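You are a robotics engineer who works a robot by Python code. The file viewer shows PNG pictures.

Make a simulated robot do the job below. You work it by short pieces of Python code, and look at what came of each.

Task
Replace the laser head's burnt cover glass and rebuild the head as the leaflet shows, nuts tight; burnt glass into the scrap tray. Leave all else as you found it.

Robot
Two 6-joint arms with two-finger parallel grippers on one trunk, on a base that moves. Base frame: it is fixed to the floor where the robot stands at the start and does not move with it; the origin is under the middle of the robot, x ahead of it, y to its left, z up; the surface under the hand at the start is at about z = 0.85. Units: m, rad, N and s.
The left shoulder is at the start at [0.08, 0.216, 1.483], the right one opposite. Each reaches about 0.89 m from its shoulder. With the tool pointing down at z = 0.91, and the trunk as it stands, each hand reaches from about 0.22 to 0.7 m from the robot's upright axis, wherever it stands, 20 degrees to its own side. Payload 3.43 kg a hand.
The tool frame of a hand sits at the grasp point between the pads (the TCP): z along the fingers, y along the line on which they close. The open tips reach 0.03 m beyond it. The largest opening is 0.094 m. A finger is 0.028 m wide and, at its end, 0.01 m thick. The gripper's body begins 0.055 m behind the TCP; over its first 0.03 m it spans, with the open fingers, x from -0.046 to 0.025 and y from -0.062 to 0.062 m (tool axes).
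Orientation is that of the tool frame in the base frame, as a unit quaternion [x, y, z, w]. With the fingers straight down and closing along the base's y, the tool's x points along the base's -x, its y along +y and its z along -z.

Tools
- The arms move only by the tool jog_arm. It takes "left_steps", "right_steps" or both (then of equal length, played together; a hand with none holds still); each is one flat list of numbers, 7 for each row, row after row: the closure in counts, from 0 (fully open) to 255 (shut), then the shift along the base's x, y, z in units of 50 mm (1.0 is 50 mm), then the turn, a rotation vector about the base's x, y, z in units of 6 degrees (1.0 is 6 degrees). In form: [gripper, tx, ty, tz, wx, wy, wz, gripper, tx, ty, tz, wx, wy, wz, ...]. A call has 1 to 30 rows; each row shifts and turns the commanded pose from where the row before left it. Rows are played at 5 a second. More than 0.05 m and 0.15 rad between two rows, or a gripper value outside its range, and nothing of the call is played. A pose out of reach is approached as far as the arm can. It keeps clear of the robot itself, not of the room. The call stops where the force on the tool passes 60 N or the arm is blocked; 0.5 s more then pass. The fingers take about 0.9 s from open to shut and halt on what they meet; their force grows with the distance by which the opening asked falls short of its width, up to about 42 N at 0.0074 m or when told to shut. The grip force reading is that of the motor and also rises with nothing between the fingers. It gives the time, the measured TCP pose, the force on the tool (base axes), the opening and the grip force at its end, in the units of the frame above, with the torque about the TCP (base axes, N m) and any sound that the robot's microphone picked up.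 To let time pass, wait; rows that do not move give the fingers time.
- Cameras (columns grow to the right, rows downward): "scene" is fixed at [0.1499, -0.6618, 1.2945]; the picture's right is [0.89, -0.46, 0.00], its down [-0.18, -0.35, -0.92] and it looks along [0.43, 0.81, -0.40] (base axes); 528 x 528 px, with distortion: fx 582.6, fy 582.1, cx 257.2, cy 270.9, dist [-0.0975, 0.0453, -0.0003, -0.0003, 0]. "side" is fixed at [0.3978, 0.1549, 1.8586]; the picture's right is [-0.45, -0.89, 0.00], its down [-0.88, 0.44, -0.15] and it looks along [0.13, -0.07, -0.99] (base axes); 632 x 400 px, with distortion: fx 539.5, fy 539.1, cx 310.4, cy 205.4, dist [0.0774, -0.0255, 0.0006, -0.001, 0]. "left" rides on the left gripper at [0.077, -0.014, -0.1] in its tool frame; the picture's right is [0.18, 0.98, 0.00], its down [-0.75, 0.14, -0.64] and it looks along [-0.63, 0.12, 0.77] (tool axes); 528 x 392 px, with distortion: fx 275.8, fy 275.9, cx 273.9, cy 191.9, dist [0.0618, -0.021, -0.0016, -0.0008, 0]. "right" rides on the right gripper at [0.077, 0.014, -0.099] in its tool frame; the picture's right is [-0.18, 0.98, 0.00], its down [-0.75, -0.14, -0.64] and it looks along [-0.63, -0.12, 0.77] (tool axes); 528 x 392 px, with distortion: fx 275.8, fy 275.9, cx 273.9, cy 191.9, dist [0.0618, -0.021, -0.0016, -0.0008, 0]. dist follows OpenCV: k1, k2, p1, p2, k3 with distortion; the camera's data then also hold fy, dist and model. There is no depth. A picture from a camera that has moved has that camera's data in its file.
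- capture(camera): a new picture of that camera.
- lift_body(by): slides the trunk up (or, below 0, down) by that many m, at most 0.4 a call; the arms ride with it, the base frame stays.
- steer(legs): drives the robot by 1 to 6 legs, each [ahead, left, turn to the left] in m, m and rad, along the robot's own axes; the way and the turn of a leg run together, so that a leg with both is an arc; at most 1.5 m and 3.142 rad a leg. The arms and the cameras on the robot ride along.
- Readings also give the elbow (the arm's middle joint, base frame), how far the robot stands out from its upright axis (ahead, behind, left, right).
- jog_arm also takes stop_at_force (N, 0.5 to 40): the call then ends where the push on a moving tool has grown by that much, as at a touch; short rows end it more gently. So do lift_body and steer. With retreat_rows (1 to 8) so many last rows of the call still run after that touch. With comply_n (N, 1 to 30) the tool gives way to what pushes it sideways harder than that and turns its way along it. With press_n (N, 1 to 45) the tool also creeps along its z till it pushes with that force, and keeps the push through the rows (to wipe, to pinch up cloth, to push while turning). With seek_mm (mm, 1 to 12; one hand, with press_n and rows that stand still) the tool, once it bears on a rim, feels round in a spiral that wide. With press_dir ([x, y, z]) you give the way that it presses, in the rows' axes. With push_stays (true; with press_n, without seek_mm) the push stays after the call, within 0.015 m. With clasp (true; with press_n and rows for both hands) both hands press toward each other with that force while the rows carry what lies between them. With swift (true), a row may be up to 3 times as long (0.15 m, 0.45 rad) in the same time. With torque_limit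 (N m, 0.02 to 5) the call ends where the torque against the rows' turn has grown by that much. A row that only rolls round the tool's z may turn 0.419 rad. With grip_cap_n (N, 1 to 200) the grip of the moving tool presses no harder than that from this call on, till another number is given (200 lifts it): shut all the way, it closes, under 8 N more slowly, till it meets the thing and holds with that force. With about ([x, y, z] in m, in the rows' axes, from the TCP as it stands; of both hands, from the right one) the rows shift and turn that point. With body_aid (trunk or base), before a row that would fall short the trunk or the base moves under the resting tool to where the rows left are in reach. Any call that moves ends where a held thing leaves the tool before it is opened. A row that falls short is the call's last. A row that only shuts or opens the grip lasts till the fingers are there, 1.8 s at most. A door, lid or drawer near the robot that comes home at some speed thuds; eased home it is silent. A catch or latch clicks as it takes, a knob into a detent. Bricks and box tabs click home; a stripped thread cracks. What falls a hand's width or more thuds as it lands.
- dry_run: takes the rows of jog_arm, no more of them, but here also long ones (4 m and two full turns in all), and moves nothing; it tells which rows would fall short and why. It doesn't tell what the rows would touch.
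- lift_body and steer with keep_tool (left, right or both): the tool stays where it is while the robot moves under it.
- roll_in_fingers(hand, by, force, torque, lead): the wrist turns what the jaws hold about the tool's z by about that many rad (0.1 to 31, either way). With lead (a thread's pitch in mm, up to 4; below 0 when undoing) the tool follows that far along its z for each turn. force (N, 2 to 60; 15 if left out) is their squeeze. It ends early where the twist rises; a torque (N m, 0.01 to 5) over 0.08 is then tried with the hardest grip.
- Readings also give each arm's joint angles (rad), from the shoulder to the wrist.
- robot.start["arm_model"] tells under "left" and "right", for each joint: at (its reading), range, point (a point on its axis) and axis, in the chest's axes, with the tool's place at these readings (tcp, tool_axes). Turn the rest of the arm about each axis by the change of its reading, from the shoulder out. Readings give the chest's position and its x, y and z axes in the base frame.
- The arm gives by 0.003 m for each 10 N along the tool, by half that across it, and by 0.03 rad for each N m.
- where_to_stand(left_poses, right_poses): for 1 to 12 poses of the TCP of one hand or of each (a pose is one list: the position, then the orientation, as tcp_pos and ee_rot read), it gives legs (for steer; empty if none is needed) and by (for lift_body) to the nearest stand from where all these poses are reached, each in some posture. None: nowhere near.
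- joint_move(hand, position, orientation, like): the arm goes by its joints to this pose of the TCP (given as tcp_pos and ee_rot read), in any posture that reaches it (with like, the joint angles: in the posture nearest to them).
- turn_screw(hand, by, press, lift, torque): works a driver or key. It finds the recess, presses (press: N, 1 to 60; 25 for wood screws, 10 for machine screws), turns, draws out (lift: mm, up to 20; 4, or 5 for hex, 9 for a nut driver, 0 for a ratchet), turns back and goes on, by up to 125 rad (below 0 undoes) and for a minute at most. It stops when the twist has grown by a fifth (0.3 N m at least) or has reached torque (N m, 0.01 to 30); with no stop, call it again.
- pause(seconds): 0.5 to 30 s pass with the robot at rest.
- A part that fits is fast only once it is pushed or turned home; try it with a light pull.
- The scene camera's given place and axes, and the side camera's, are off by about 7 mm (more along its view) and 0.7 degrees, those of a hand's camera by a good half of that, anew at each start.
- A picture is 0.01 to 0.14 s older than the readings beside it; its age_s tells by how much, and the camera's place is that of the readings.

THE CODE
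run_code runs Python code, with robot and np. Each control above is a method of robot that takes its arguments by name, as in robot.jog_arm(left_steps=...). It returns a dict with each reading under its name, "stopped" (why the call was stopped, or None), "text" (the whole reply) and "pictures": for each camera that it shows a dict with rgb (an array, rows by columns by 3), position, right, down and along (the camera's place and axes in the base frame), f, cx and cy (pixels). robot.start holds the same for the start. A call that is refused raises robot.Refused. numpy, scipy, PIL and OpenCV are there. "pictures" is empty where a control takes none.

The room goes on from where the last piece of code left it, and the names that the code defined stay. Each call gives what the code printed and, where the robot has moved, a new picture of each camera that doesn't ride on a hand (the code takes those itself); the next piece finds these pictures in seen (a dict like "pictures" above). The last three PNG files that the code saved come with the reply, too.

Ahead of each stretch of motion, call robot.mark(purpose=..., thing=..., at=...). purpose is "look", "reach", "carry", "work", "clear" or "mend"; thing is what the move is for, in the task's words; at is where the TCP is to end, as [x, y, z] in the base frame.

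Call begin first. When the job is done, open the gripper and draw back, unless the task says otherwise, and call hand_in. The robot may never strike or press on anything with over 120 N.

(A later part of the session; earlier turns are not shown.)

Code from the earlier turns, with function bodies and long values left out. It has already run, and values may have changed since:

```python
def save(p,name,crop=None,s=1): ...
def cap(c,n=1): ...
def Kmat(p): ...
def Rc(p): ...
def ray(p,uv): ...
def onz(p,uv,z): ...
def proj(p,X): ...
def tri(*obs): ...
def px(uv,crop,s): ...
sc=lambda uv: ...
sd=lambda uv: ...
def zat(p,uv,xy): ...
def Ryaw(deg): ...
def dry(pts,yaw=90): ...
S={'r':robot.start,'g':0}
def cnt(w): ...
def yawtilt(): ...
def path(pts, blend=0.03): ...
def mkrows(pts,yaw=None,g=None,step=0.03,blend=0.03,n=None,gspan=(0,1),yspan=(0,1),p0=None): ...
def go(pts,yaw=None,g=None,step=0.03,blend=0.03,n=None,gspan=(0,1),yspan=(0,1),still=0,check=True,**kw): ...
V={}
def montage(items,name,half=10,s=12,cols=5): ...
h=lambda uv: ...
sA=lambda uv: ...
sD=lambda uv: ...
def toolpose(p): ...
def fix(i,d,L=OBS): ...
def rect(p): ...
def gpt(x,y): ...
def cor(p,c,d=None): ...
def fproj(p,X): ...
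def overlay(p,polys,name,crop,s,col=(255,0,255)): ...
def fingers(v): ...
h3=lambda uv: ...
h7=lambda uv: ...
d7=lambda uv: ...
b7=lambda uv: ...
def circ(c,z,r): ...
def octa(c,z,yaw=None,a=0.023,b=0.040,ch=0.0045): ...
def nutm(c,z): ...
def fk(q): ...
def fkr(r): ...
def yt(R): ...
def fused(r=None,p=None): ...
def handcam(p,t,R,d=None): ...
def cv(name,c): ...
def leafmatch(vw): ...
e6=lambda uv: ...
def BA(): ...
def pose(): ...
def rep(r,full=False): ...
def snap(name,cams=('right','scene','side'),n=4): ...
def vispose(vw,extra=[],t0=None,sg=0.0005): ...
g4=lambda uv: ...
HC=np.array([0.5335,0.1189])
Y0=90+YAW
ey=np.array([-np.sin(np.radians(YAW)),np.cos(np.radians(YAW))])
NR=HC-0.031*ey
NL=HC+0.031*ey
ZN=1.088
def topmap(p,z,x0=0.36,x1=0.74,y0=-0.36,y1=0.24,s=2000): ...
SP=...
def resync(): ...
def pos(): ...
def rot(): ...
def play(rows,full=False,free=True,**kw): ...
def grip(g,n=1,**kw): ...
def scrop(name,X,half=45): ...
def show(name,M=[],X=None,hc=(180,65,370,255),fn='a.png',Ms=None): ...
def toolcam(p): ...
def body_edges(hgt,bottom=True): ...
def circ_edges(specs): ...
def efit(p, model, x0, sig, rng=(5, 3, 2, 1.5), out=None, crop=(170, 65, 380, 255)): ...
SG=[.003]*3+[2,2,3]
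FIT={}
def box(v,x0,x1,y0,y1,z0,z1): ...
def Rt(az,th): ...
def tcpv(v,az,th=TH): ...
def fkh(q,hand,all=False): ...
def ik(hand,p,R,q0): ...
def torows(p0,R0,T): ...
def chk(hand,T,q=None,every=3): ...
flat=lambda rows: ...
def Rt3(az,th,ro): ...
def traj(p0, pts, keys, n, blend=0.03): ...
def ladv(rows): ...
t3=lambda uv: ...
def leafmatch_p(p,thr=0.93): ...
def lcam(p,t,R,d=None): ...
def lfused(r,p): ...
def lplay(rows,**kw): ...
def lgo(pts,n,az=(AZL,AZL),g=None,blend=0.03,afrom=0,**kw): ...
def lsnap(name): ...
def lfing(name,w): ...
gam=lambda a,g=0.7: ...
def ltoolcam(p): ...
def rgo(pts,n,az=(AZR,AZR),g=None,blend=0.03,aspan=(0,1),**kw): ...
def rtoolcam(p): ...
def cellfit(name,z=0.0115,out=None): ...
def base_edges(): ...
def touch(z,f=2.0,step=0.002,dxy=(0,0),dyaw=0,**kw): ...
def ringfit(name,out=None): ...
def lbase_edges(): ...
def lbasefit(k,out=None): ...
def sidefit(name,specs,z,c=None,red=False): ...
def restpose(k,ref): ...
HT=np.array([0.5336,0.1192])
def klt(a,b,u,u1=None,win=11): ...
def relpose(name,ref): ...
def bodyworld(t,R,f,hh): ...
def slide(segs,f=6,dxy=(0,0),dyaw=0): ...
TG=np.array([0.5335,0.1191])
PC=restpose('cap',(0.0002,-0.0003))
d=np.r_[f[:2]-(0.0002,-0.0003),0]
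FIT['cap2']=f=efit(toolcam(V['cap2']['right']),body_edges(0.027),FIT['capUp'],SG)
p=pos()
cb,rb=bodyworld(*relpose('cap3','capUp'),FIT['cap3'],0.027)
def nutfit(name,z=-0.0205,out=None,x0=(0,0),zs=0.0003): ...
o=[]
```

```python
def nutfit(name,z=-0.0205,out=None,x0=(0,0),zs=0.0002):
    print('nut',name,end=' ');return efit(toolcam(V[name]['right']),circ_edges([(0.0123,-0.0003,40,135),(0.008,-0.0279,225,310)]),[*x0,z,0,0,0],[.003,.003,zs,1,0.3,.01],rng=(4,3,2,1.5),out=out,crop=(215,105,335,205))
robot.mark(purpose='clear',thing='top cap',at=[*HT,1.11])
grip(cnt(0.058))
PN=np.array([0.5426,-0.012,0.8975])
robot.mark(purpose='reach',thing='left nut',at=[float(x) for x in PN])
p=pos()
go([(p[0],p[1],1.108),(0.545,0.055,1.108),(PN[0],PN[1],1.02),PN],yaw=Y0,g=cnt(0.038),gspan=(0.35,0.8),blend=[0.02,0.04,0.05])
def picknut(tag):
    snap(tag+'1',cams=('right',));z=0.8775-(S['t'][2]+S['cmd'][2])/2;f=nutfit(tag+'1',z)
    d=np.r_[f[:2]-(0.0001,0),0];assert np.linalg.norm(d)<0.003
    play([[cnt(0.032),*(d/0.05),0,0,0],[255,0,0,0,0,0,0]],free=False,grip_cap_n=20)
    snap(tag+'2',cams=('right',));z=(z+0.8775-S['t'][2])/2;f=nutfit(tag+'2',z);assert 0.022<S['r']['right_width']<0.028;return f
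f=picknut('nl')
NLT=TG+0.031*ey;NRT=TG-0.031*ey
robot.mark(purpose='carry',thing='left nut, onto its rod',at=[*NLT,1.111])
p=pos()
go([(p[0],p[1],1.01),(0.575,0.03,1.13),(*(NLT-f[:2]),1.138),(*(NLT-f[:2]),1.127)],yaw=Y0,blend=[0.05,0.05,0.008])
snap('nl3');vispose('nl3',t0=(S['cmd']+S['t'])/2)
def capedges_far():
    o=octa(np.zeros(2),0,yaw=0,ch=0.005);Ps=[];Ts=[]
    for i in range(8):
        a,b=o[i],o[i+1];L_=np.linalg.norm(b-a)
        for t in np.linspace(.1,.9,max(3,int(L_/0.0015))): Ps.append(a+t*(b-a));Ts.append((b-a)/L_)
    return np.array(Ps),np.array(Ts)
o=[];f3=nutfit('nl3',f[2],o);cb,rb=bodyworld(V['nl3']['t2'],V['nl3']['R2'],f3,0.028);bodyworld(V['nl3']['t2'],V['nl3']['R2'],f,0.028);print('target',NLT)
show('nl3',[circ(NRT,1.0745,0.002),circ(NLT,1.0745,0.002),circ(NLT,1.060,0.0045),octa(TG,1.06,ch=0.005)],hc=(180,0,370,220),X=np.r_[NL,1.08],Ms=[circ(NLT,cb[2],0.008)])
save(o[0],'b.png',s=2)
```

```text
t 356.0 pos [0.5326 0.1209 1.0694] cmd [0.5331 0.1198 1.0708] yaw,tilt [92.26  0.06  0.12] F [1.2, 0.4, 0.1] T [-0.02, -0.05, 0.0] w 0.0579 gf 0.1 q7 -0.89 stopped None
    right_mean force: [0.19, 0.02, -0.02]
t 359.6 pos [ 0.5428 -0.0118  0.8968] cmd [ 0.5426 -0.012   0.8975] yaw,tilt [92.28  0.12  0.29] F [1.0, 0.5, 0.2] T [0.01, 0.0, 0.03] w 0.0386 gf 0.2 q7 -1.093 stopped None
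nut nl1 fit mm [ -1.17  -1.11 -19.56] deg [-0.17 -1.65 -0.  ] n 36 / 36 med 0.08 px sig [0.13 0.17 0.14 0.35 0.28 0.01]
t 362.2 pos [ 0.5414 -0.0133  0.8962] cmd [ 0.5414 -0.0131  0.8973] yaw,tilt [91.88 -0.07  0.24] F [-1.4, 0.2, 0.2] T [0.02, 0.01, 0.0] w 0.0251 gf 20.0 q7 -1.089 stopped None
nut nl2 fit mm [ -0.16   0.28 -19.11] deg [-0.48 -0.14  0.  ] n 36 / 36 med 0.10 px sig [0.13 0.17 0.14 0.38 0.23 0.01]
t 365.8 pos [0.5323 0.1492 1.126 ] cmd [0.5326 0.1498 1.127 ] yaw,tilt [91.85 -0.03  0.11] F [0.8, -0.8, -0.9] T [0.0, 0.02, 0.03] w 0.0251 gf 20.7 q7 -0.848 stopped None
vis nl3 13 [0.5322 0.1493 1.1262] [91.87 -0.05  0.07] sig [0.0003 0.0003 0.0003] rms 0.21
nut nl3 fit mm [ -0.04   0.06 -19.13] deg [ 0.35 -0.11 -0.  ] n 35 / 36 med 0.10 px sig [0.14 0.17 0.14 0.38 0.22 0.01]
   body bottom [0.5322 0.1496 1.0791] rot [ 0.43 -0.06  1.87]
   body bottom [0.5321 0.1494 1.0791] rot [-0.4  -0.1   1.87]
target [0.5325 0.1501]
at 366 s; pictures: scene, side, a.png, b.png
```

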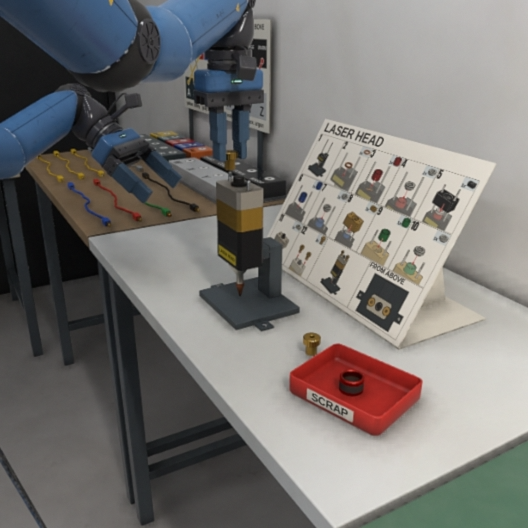

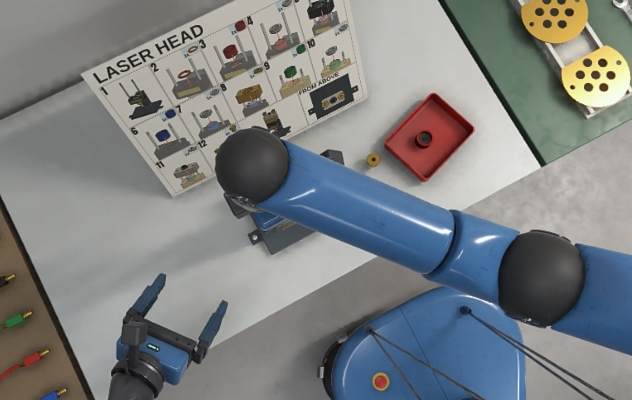

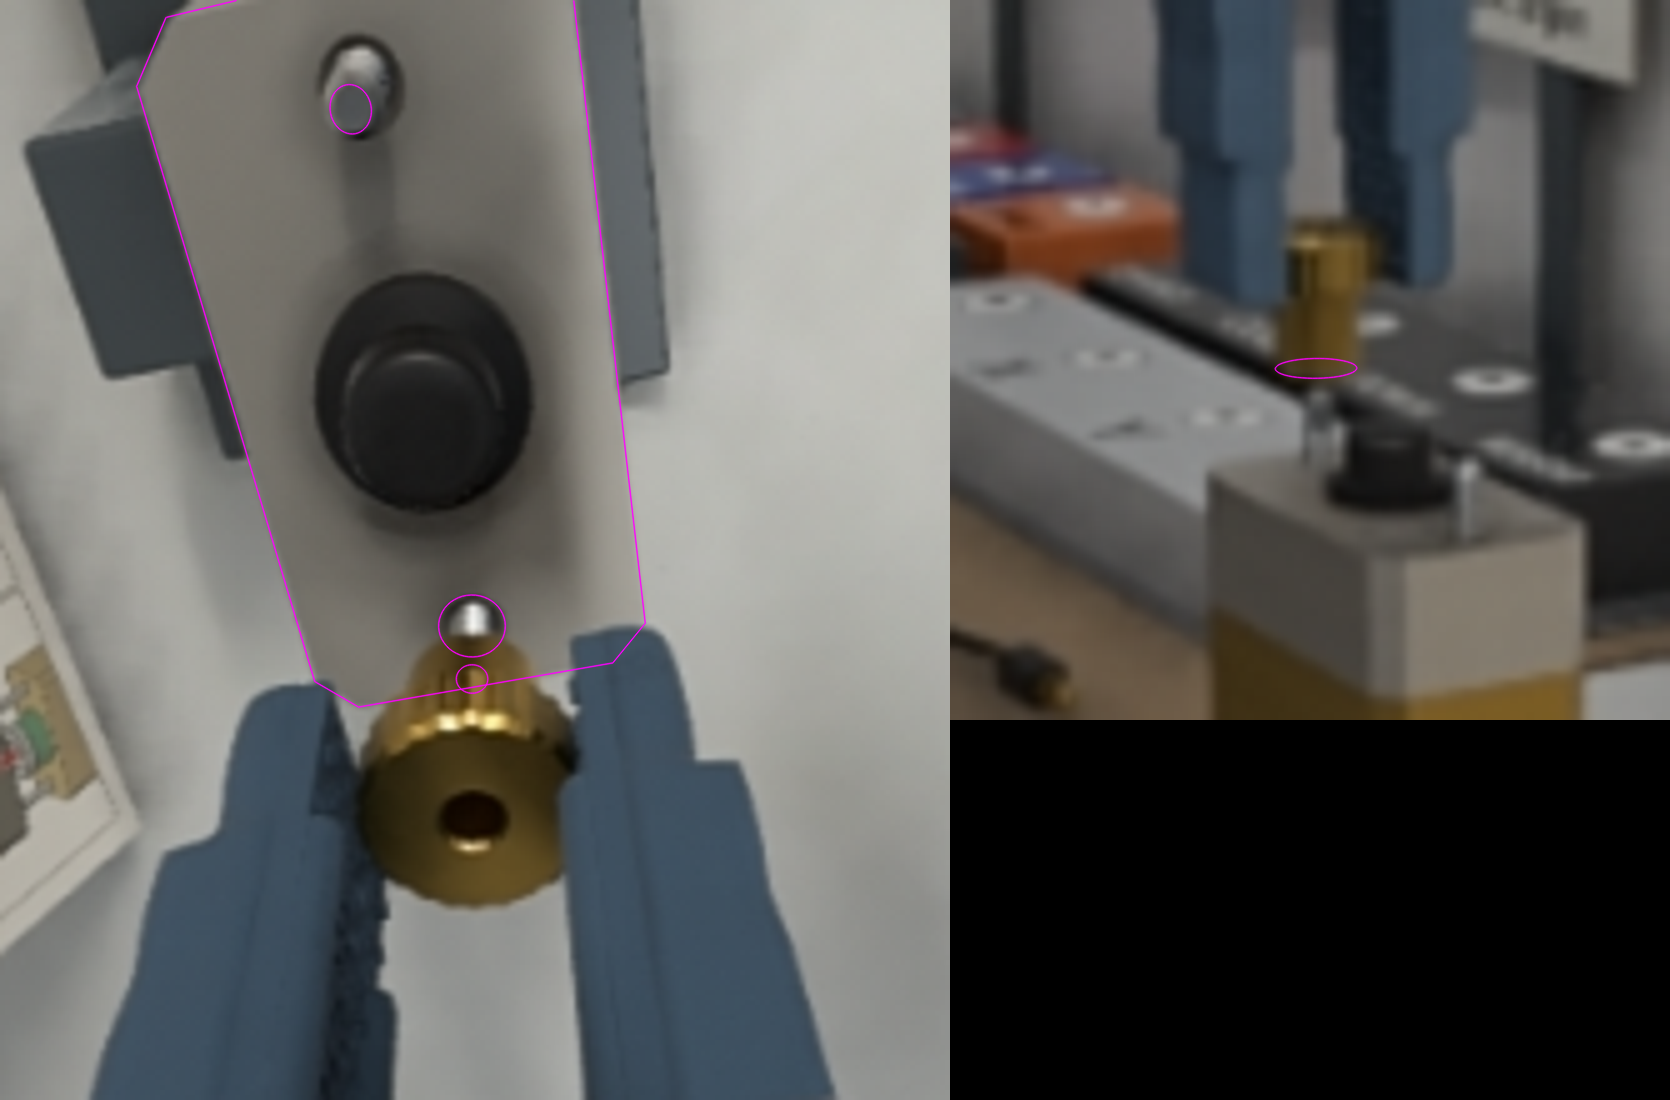

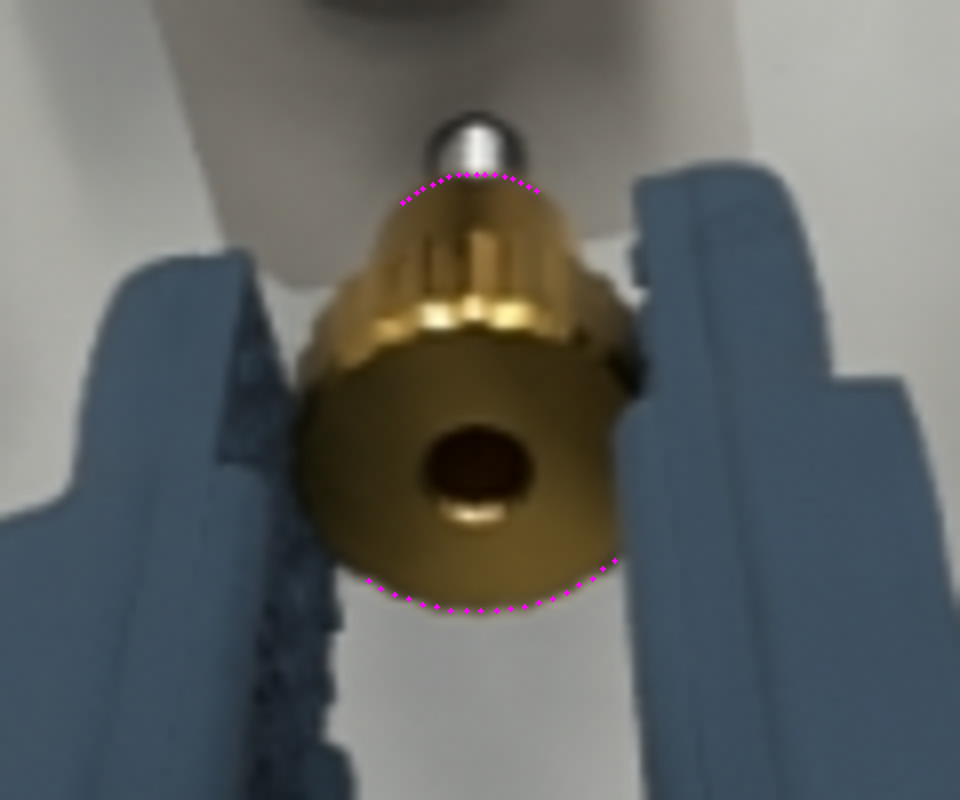

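```python
S['cmd'][2]=1.1263
touch(1.107,f=3,step=0.0016,dxy=(0.0003,0.0005))
snap('nl4');vispose('nl4');f4=nutfit('nl4',f[2]);bodyworld(V['nl4']['t2'],V['nl4']['R2'],f4,0.028)
show('nl4',[],X=np.r_[NL,1.08])
```

```text
t 368.7 pos [0.5324 0.1496 1.1109] cmd [0.5328 0.1502 1.107 ] yaw,tilt [91.9  -0.08 -0.07] F [-0.6, -0.1, -2.1] T [-0.04, 0.05, 0.03] w 0.0251 gf 20.4 q7 -0.85 stopped stopped in row 12 (right hand): the force on the tool changed by as much as was asked; the commanded pose now lies on the row's line, as far along as the tool got
    stopped in row 12 (right hand): the force on the tool changed by as much as was asked; the commanded pose now lies on the row's line, as far along as the tool got
vis nl4 13 [0.5322 0.1498 1.1112] [91.9 -0.1 -0. ] sig [0.0003 0.0003 0.0003] rms 0.29
nut nl4 fit mm [ -0.03  -0.12 -19.13] deg [ 0.13 -0.14 -0.  ] n 36 / 36 med 0.10 px sig [0.13 0.17 0.14 0.36 0.23 0.01]
   body bottom [0.5322 0.1497 1.0641] rot [ 0.13 -0.04  1.9 ]
at 369 s; pictures: scene, side, a.png
```

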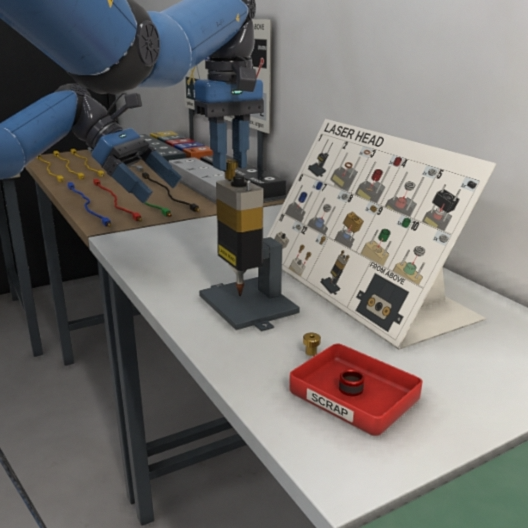

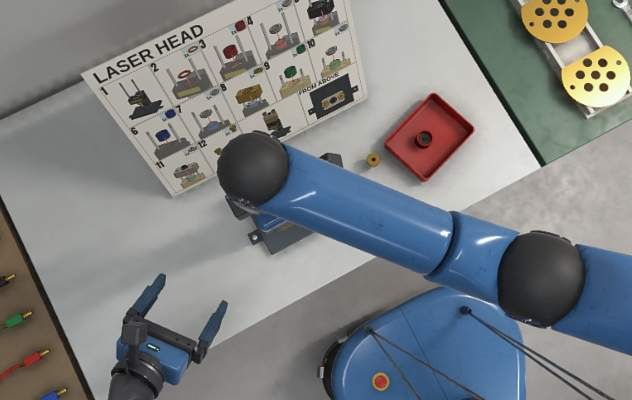

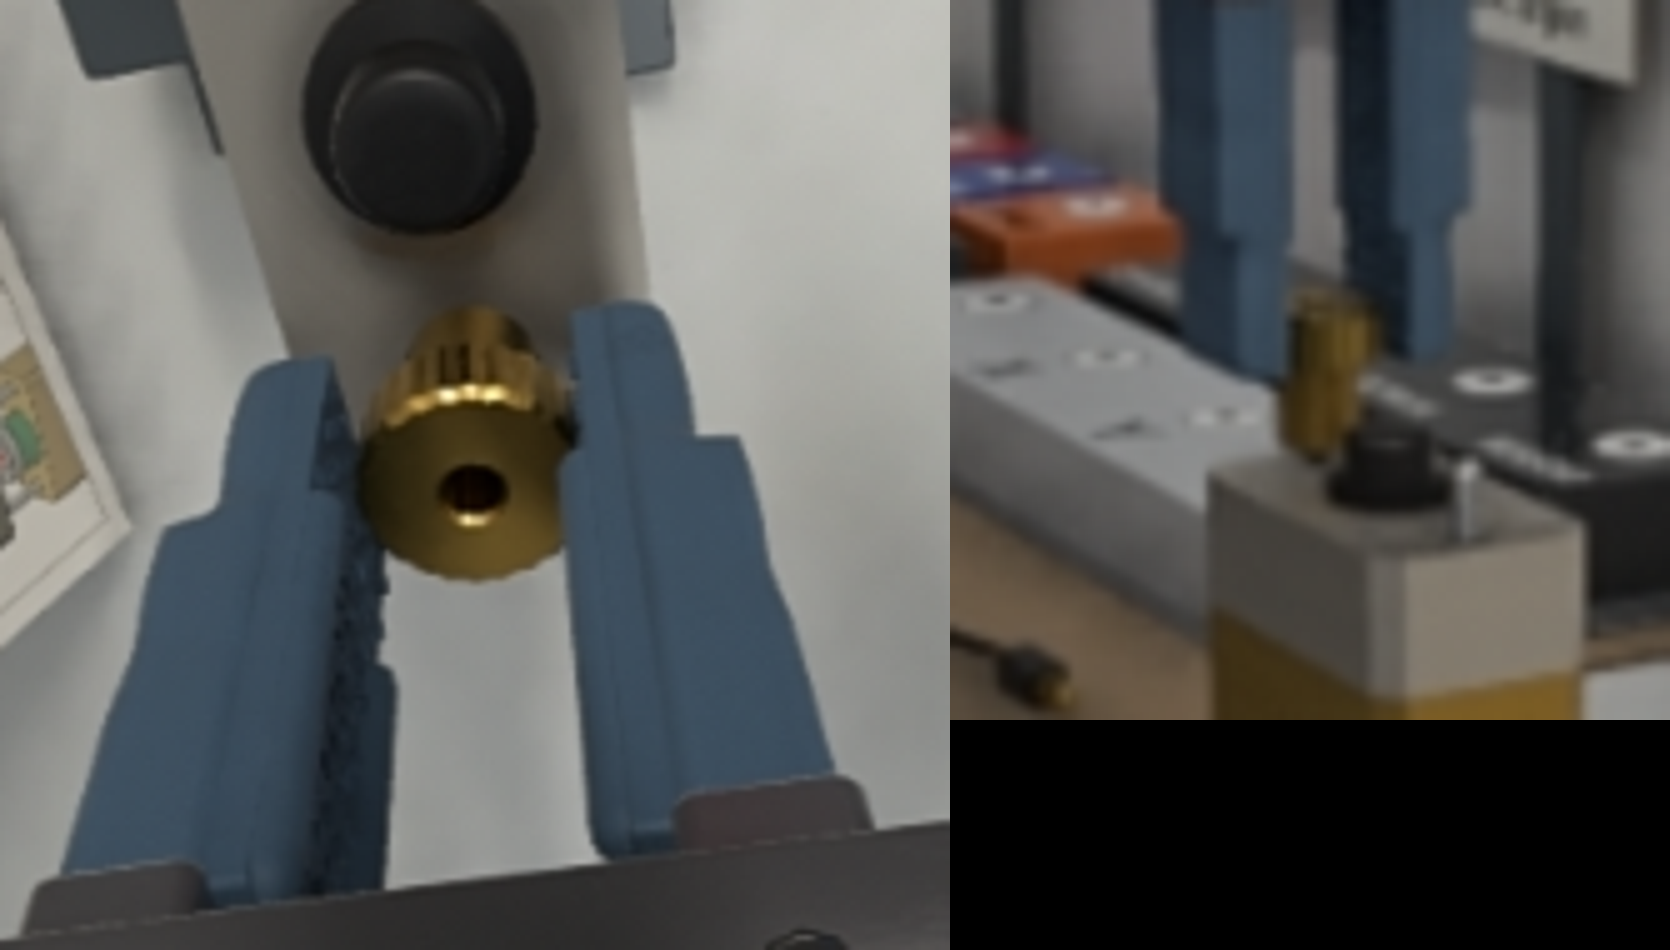

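```python
robot.mark(purpose='work',thing='left nut (screw down tight)',at=[*NLT,1.107])
rep(robot.roll_in_fingers(hand='right',by=31,force=20,torque=0.6,lead=1.0));resync()
snap('nl5')
show('nl5',nutm(NLT,ZN)+[octa(TG,1.06,ch=0.005)],X=np.r_[NL,1.08])
save(gam(np.hstack([overlay(V[k]['scene'],[],None,(212,152,268,205),10) for k in('L','nl4','nl5')]),0.7),'c.png')
```

```text
t 427.5 pos [0.5328 0.1484 1.1063] cmd [0.5328 0.1502 1.1109] yaw,tilt [-108.93   -0.81    0.45] F [0.2, -0.9, -0.1] T [0.01, -0.01, 0.01] w 0.039 gf 0.1 q7 2.655 stopped None
    right_mean force: [-0.14, -0.06, -1.18]
    fingers rolled: 25.482
    strokes: 9
at 428 s; pictures: scene, side, a.png, c.png
```

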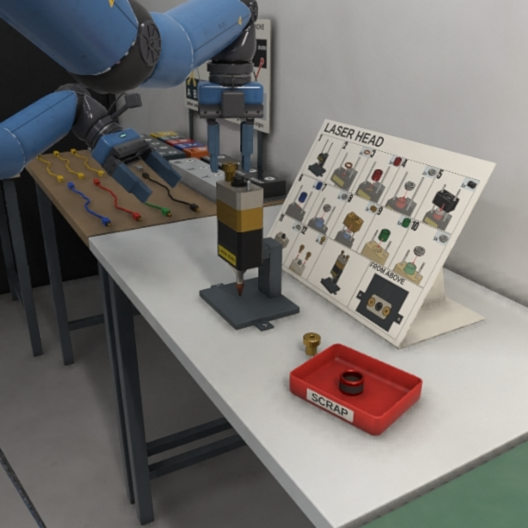

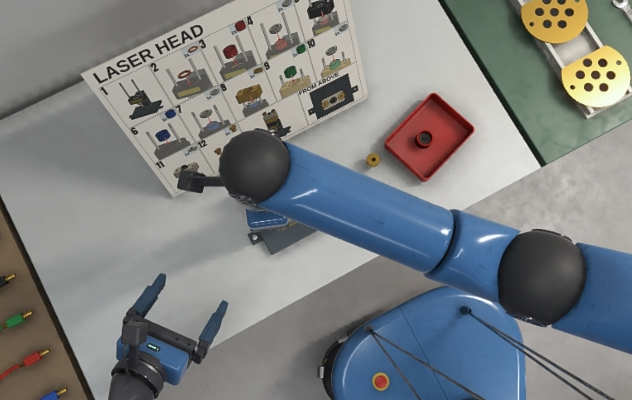

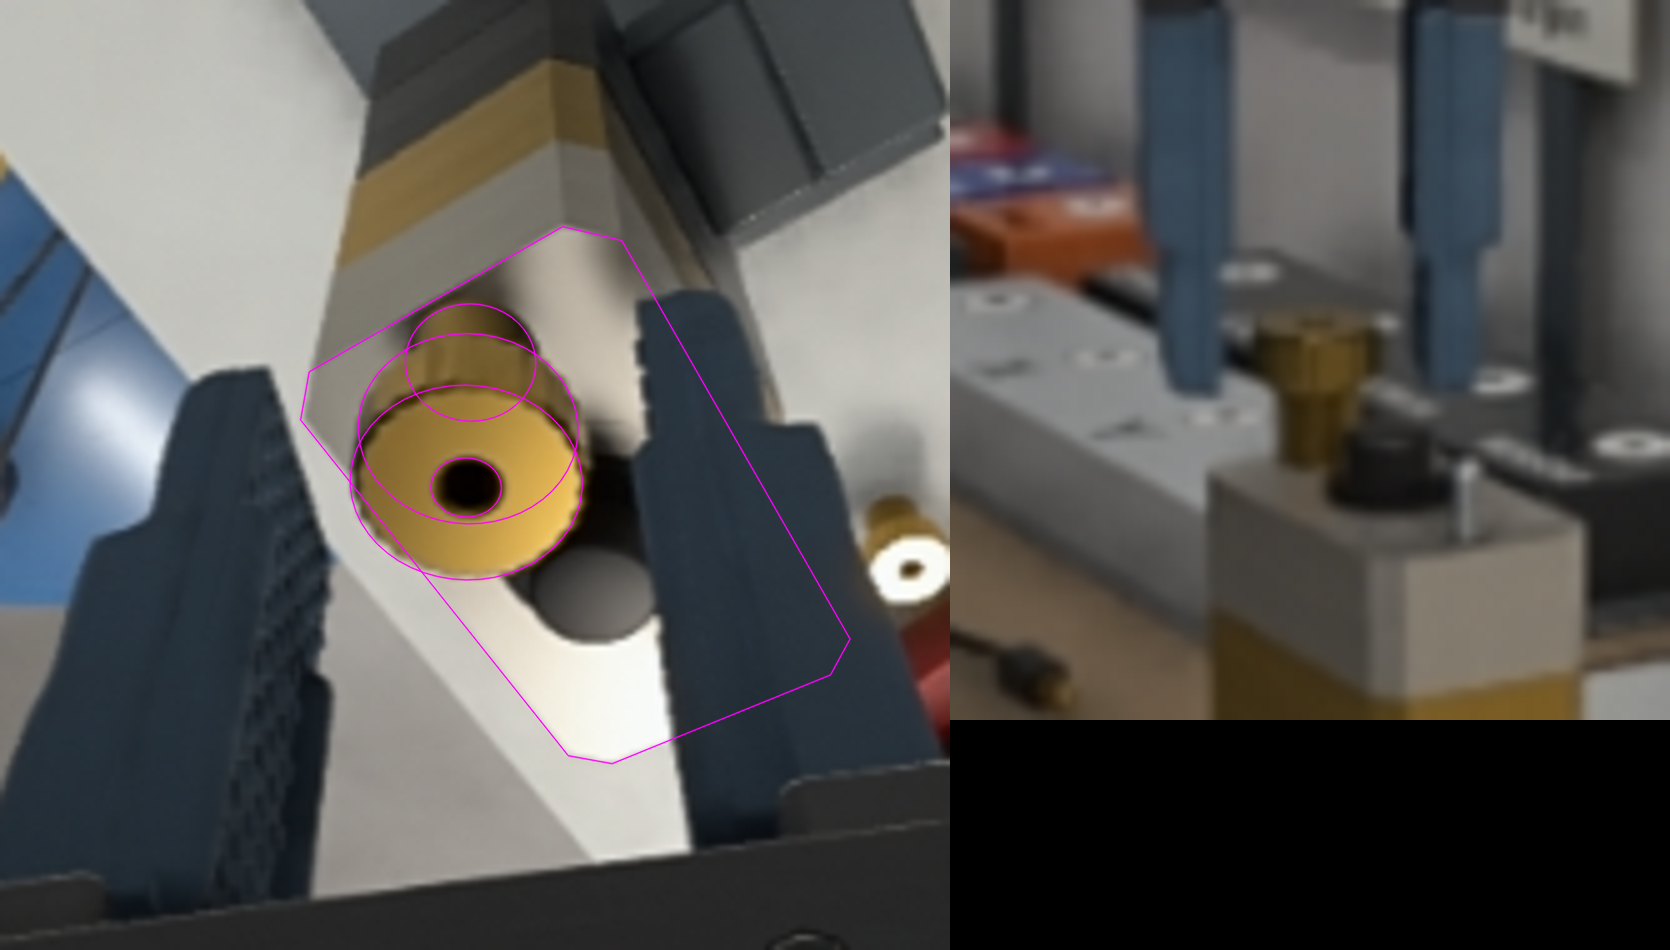

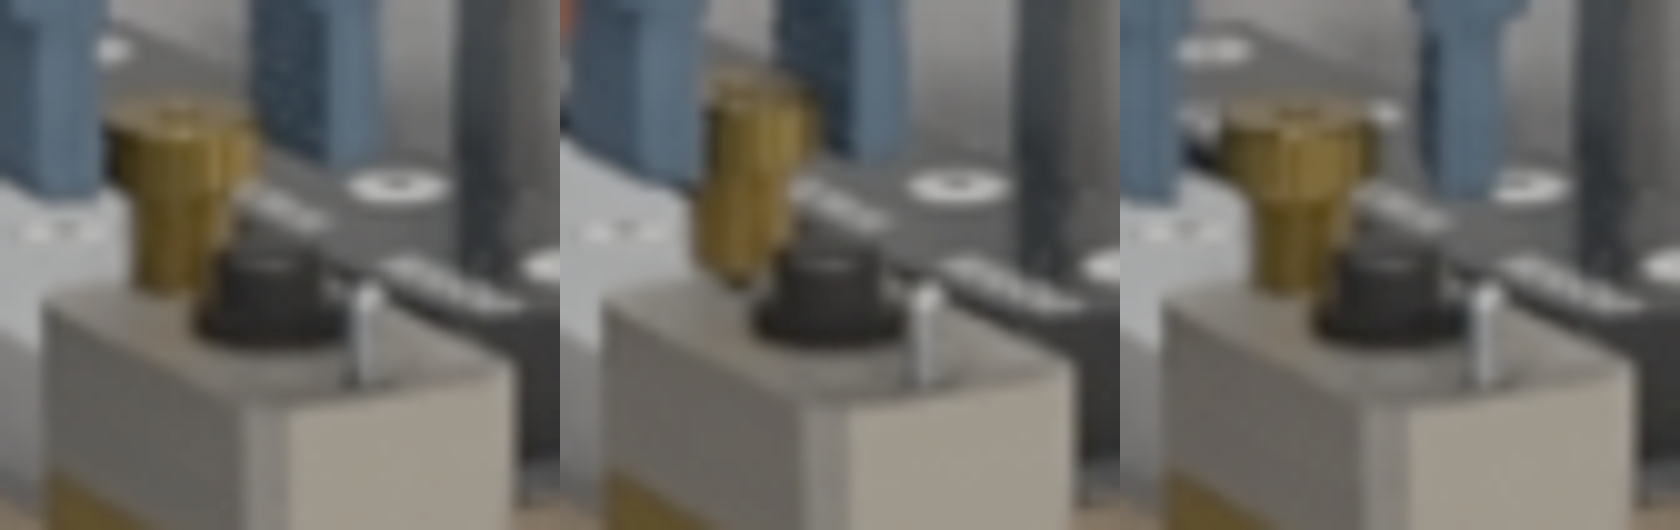

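```python
def windback(target,deg):
    S['g']=cnt(0.039);y=yt(S['R'])[0];rv=(Ryaw(y+4)*rot().inv()).as_rotvec();n=int(np.ceil((deg-4)/22))
    return play([[S['g'],*((np.array(target)-pos())/0.05),*(rv/np.radians(6))]]+[[S['g'],0,0,0,0,0,(deg-4)/n/6]]*n)
windback((*NLT,1.1075),160)
rep(robot.roll_in_fingers(hand='right',by=8,force=20,torque=0.6,lead=1.0),True);resync()
snap('nl6')
save(gam(np.hstack([overlay(V[k]['scene'],[],None,(212,152,268,205),10) for k in('L','nl5','nl6')]),0.7),'c.png')
```

```text
t 430.0 pos [0.5322 0.1514 1.1076] cmd [0.5325 0.1501 1.1075] yaw,tilt [51.35 -0.07  0.24] F [0.3, 0.2, 0.1] T [-0.03, 0.0, 0.02] w 0.039 gf 0.1 q7 -0.14 stopped None
t 455.5 pos [0.5323 0.1499 1.1074] cmd [0.5323 0.1507 1.1076] yaw,tilt [86.14 -0.09  0.48] F [-0.3, 0.2, -0.2] T [-0.03, 0.01, 0.01] w 0.0397 gf 0.0 q7 -0.749 stopped it turns too hard, or the strokes slip, at about 0.43 N m
    time_s: 455.5
    left_tcp_pos: [0.4585, 0.3323, 1.0288]
    left_ee_rot: [0.813, -0.38, 0.401, 0.185]
    left_contact_force: [-0.6, -0.4, 0.0]
    left_mean force: [0.05, -0.05, -0.11]
    left_wrist_torque: [-0.01, 0.0, 0.01]
    left_width: 0.093
    left_grip_force: 0.0
    left_joint angles: [0.831, 0.143, 0.0, 1.625, 0.935, -1.792, 1.646]
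    left_elbow: [0.1398, 0.2191, 1.1294]
    right_tcp_pos: [0.533, 0.1497, 1.1073]
    right_ee_rot: [-0.683, 0.731, 0.003, 0.002]
    right_contact_force: [-0.3, 0.2, -0.2]
    right_mean force: [-0.64, -0.13, 0.62]
    right_wrist_torque: [-0.03, 0.01, 0.01]
    right_width: 0.0397
    right_grip_force: 0.0
    right_joint angles: [-0.754, 0.874, 0.0, 0.922, 0.007, -1.791, -0.749]
    right_elbow: [0.3021, -0.0698, 1.2811]
    trunk travel left (down, up): [-0.814, 0.026]
    robot x, y, heading: [0.0018, -0.0616, 0.007]
    stands out: [0.586, 0.332, 0.582, 0.344]
    chest position: [0.0015, -0.0593, 1.4808]
    chest axes: [[1.0, 0.0, -0.0003], [0.0, 1.0, -0.0002], [0.0003, 0.0002, 1.0]]
    fingers rolled: 3.281
    strokes: 5
    stopped: it turns too hard, or the strokes slip, at about 0.43 N m
at 456 s; pictures: scene, side, c.png
```

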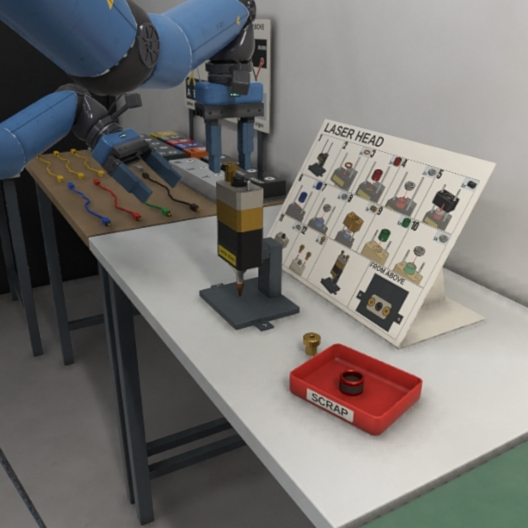

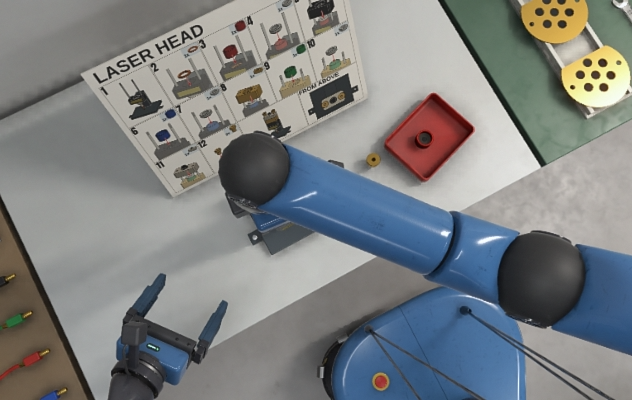

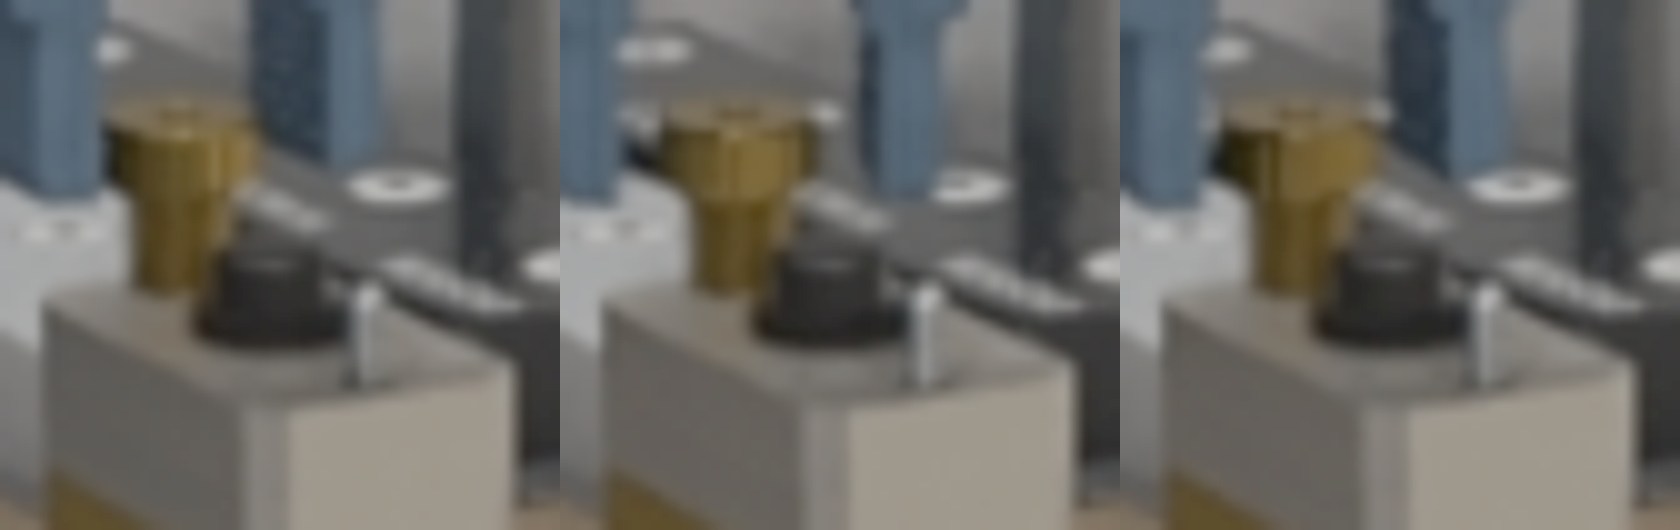

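```python
S['g']=cnt(0.039)
PN=np.array([0.5603,-0.0612,0.898])
robot.mark(purpose='reach',thing='right nut',at=[float(x) for x in PN])
p=pos()
go([(p[0],p[1],1.134),(0.568,0.03,1.122),(PN[0],PN[1],1.0),PN],yaw=Y0,yspan=(0.1,0.8),g=cnt(0.038),blend=[0.012,0.05,0.05])
f=picknut('nr')
robot.mark(purpose='carry',thing='right nut, onto its rod',at=[*NRT,1.111])
p=pos()
go([(p[0],p[1],1.0),(0.578,0.025,1.132),(*(NRT-f[:2]),1.134),(*(NRT-f[:2]),1.128)],yaw=Y0,blend=[0.05,0.04,0.008])
snap('nr3');vispose('nr3',t0=(S['cmd']+S['t'])/2)
o=[];f3=nutfit('nr3',f[2],o);t_,R_=relpose('nr3','D');bodyworld(t_,R_,f3,0.028);cb,rb=bodyworld(t_,R_,f,0.028);print('target',NRT)
show('nr3',[circ(NRT,1.060,0.0045),octa(TG,1.06,ch=0.005)]+nutm(NLT,ZN)[:2],X=np.r_[NR,1.08])
save(o[0],'b.png',s=2)
```

```text
t 459.4 pos [ 0.5606 -0.0605  0.898 ] cmd [ 0.5603 -0.0612  0.898 ] yaw,tilt [91.71  0.15  0.04] F [-0.6, -0.3, 0.3] T [0.0, 0.02, 0.01] w 0.0397 gf 0.1 q7 -1.178 stopped None
nut nr1 fit mm [  0.    -1.96 -20.51] deg [ 0.97 -0.13 -0.  ] n 36 / 36 med 0.10 px sig [0.13 0.17 0.14 0.36 0.23 0.01]
t 461.7 pos [ 0.5599 -0.0623  0.898 ] cmd [ 0.5603 -0.0628  0.898 ] yaw,tilt [91.75 -0.02 -0.1 ] F [-0.9, -0.3, 0.8] T [-0.02, 0.01, -0.01] w 0.0254 gf 20.8 q7 -1.182 stopped None
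nut nr2 fit mm [ -0.    -0.01 -20.52] deg [ 1.13 -0.03 -0.  ] n 36 / 36 med 0.05 px sig [0.12 0.17 0.14 0.35 0.2  0.01]
t 465.0 pos [0.5343 0.0884 1.1281] cmd [0.5345 0.0881 1.128 ] yaw,tilt [92.02 -0.02  0.18] F [0.4, 0.1, -0.8] T [-0.02, -0.01, -0.04] w 0.0254 gf 20.9 q7 -0.93 stopped None
vis nr3 19 [0.5344 0.0882 1.1285] [92.   -0.01  0.22] sig [0.0002 0.0003 0.0003] rms 0.37
nut nr3 fit mm [ -0.13  -0.02 -20.55] deg [ 1.27 -0.12 -0.  ] n 36 / 36 med 0.20 px sig [0.14 0.18 0.14 0.42 0.23 0.01]
rel nr3 D 61 3 [0.5345 0.0884 1.1288] [91.98 -0.05  0.17] sig [0.1  0.13 0.1 ] rms 0.57
   body bottom [0.5343 0.0892 1.0802] rot [ 1.44 -0.05  1.98]
   body bottom [0.5344 0.0891 1.0802] rot [1.3  0.04 1.98]
target [0.5345 0.0881]
at 465 s; pictures: scene, side, a.png, b.png
```

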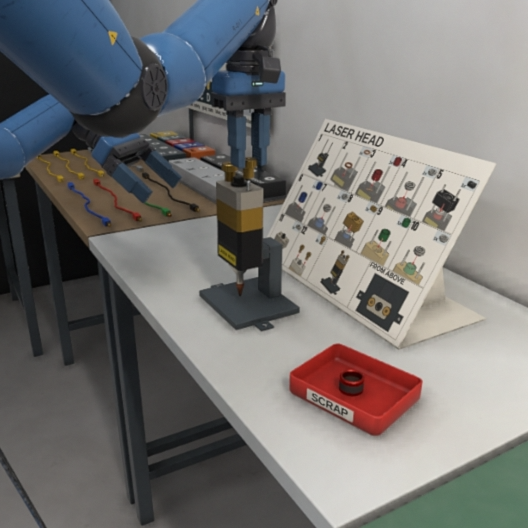

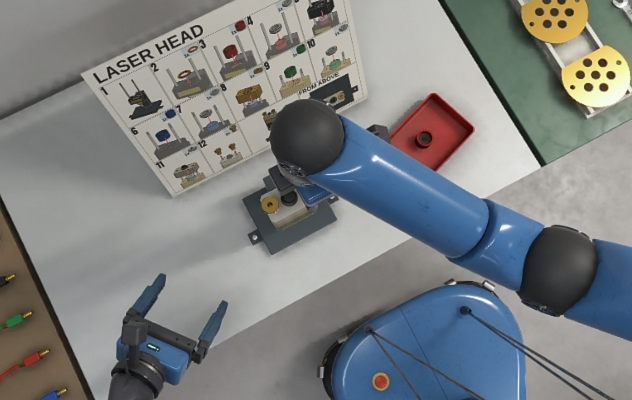

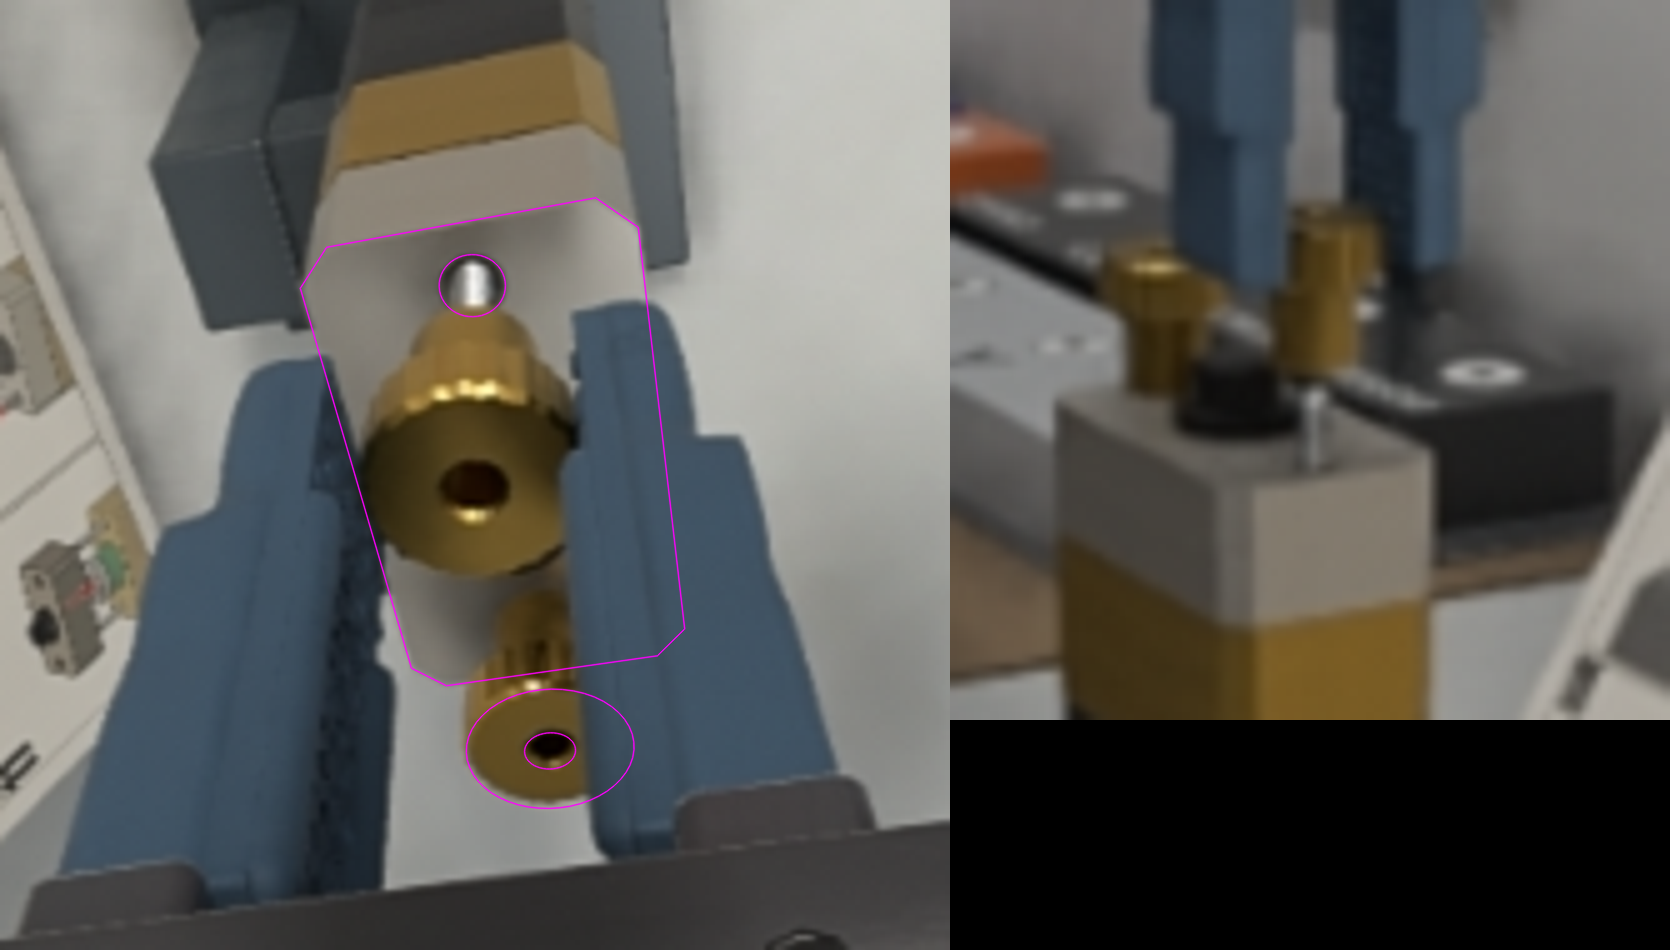

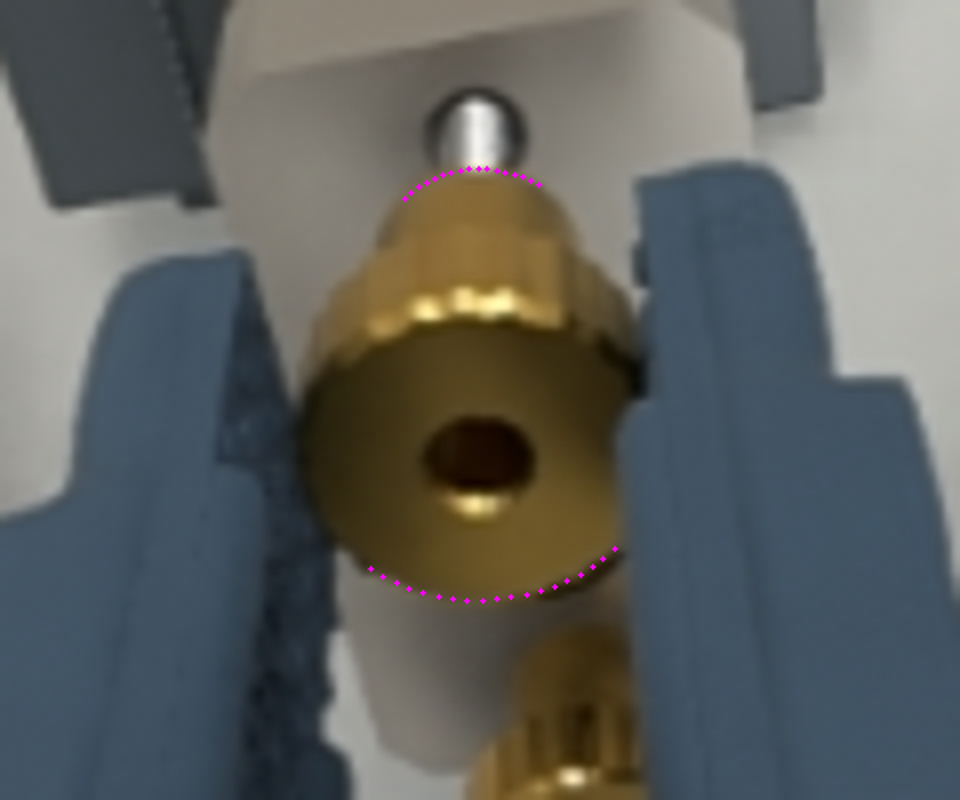

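```python
touch(1.108,f=3,step=0.0016,dxy=(0.0001,-0.0007))
snap('nr4');vispose('nr4');f4=nutfit('nr4',f[2]);cb,rb=bodyworld(V['nr4']['t2'],V['nr4']['R2'],f,0.028)
show('nr4',[],X=np.r_[NR,1.08])
assert 1.062<cb[2]<1.066
robot.mark(purpose='work',thing='right nut (screw down tight)',at=[*NRT,1.108])
rep(robot.roll_in_fingers(hand='right',by=31,force=20,torque=0.6,lead=1.0));resync()
snap('nr5')
show('nr5',nutm(NRT,ZN)+[octa(TG,1.06,ch=0.005)],X=np.r_[NR,1.08],fn='b.png')
save(gam(np.hstack([overlay(V[k]['scene'],[],None,(216,152,272,205),10) for k in('E','nr4','nr5')]),0.7),'c.png')
```

```text
t 467.8 pos [0.5345 0.0871 1.1137] cmd [0.5346 0.0875 1.108 ] yaw,tilt [91.95 -0.18  0.08] F [-1.0, -1.1, -0.4] T [-0.05, 0.1, 0.04] w 0.0254 gf 20.4 q7 -0.932 stopped stopped in row 11 (right hand): the force on the tool changed by as much as was asked; the commanded pose now lies on the row's line, as far along as the tool got
    stopped in row 11 (right hand): the force on the tool changed by as much as was asked; the commanded pose now lies on the row's line, as far along as the tool got
vis nr4 17 [0.5343 0.0872 1.1136] [91.96 -0.19  0.09] sig [0.0002 0.0003 0.0003] rms 0.20
nut nr4 fit mm [  0.38   2.16 -20.5 ] deg [-11.74  -0.01   0.  ] n 32 / 36 med 0.25 px sig [0.23 0.23 0.14 0.73 0.21 0.01]
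   body bottom [0.5342 0.0878 1.0651] rot [1.22 0.18 1.96]
t 527.8 pos [0.5337 0.088  1.1099] cmd [0.5346 0.0875 1.1137] yaw,tilt [-108.17    0.35   -0.2 ] F [-0.2, 1.5, -1.0] T [0.0, 0.01, 0.01] w 0.04 gf 0.0 q7 2.562 stopped None
    right_mean force: [0.14, 0.57, -0.58]
    fingers rolled: 25.482
    strokes: 9
at 528 s; pictures: scene, side, a.png, b.png, c.png
```

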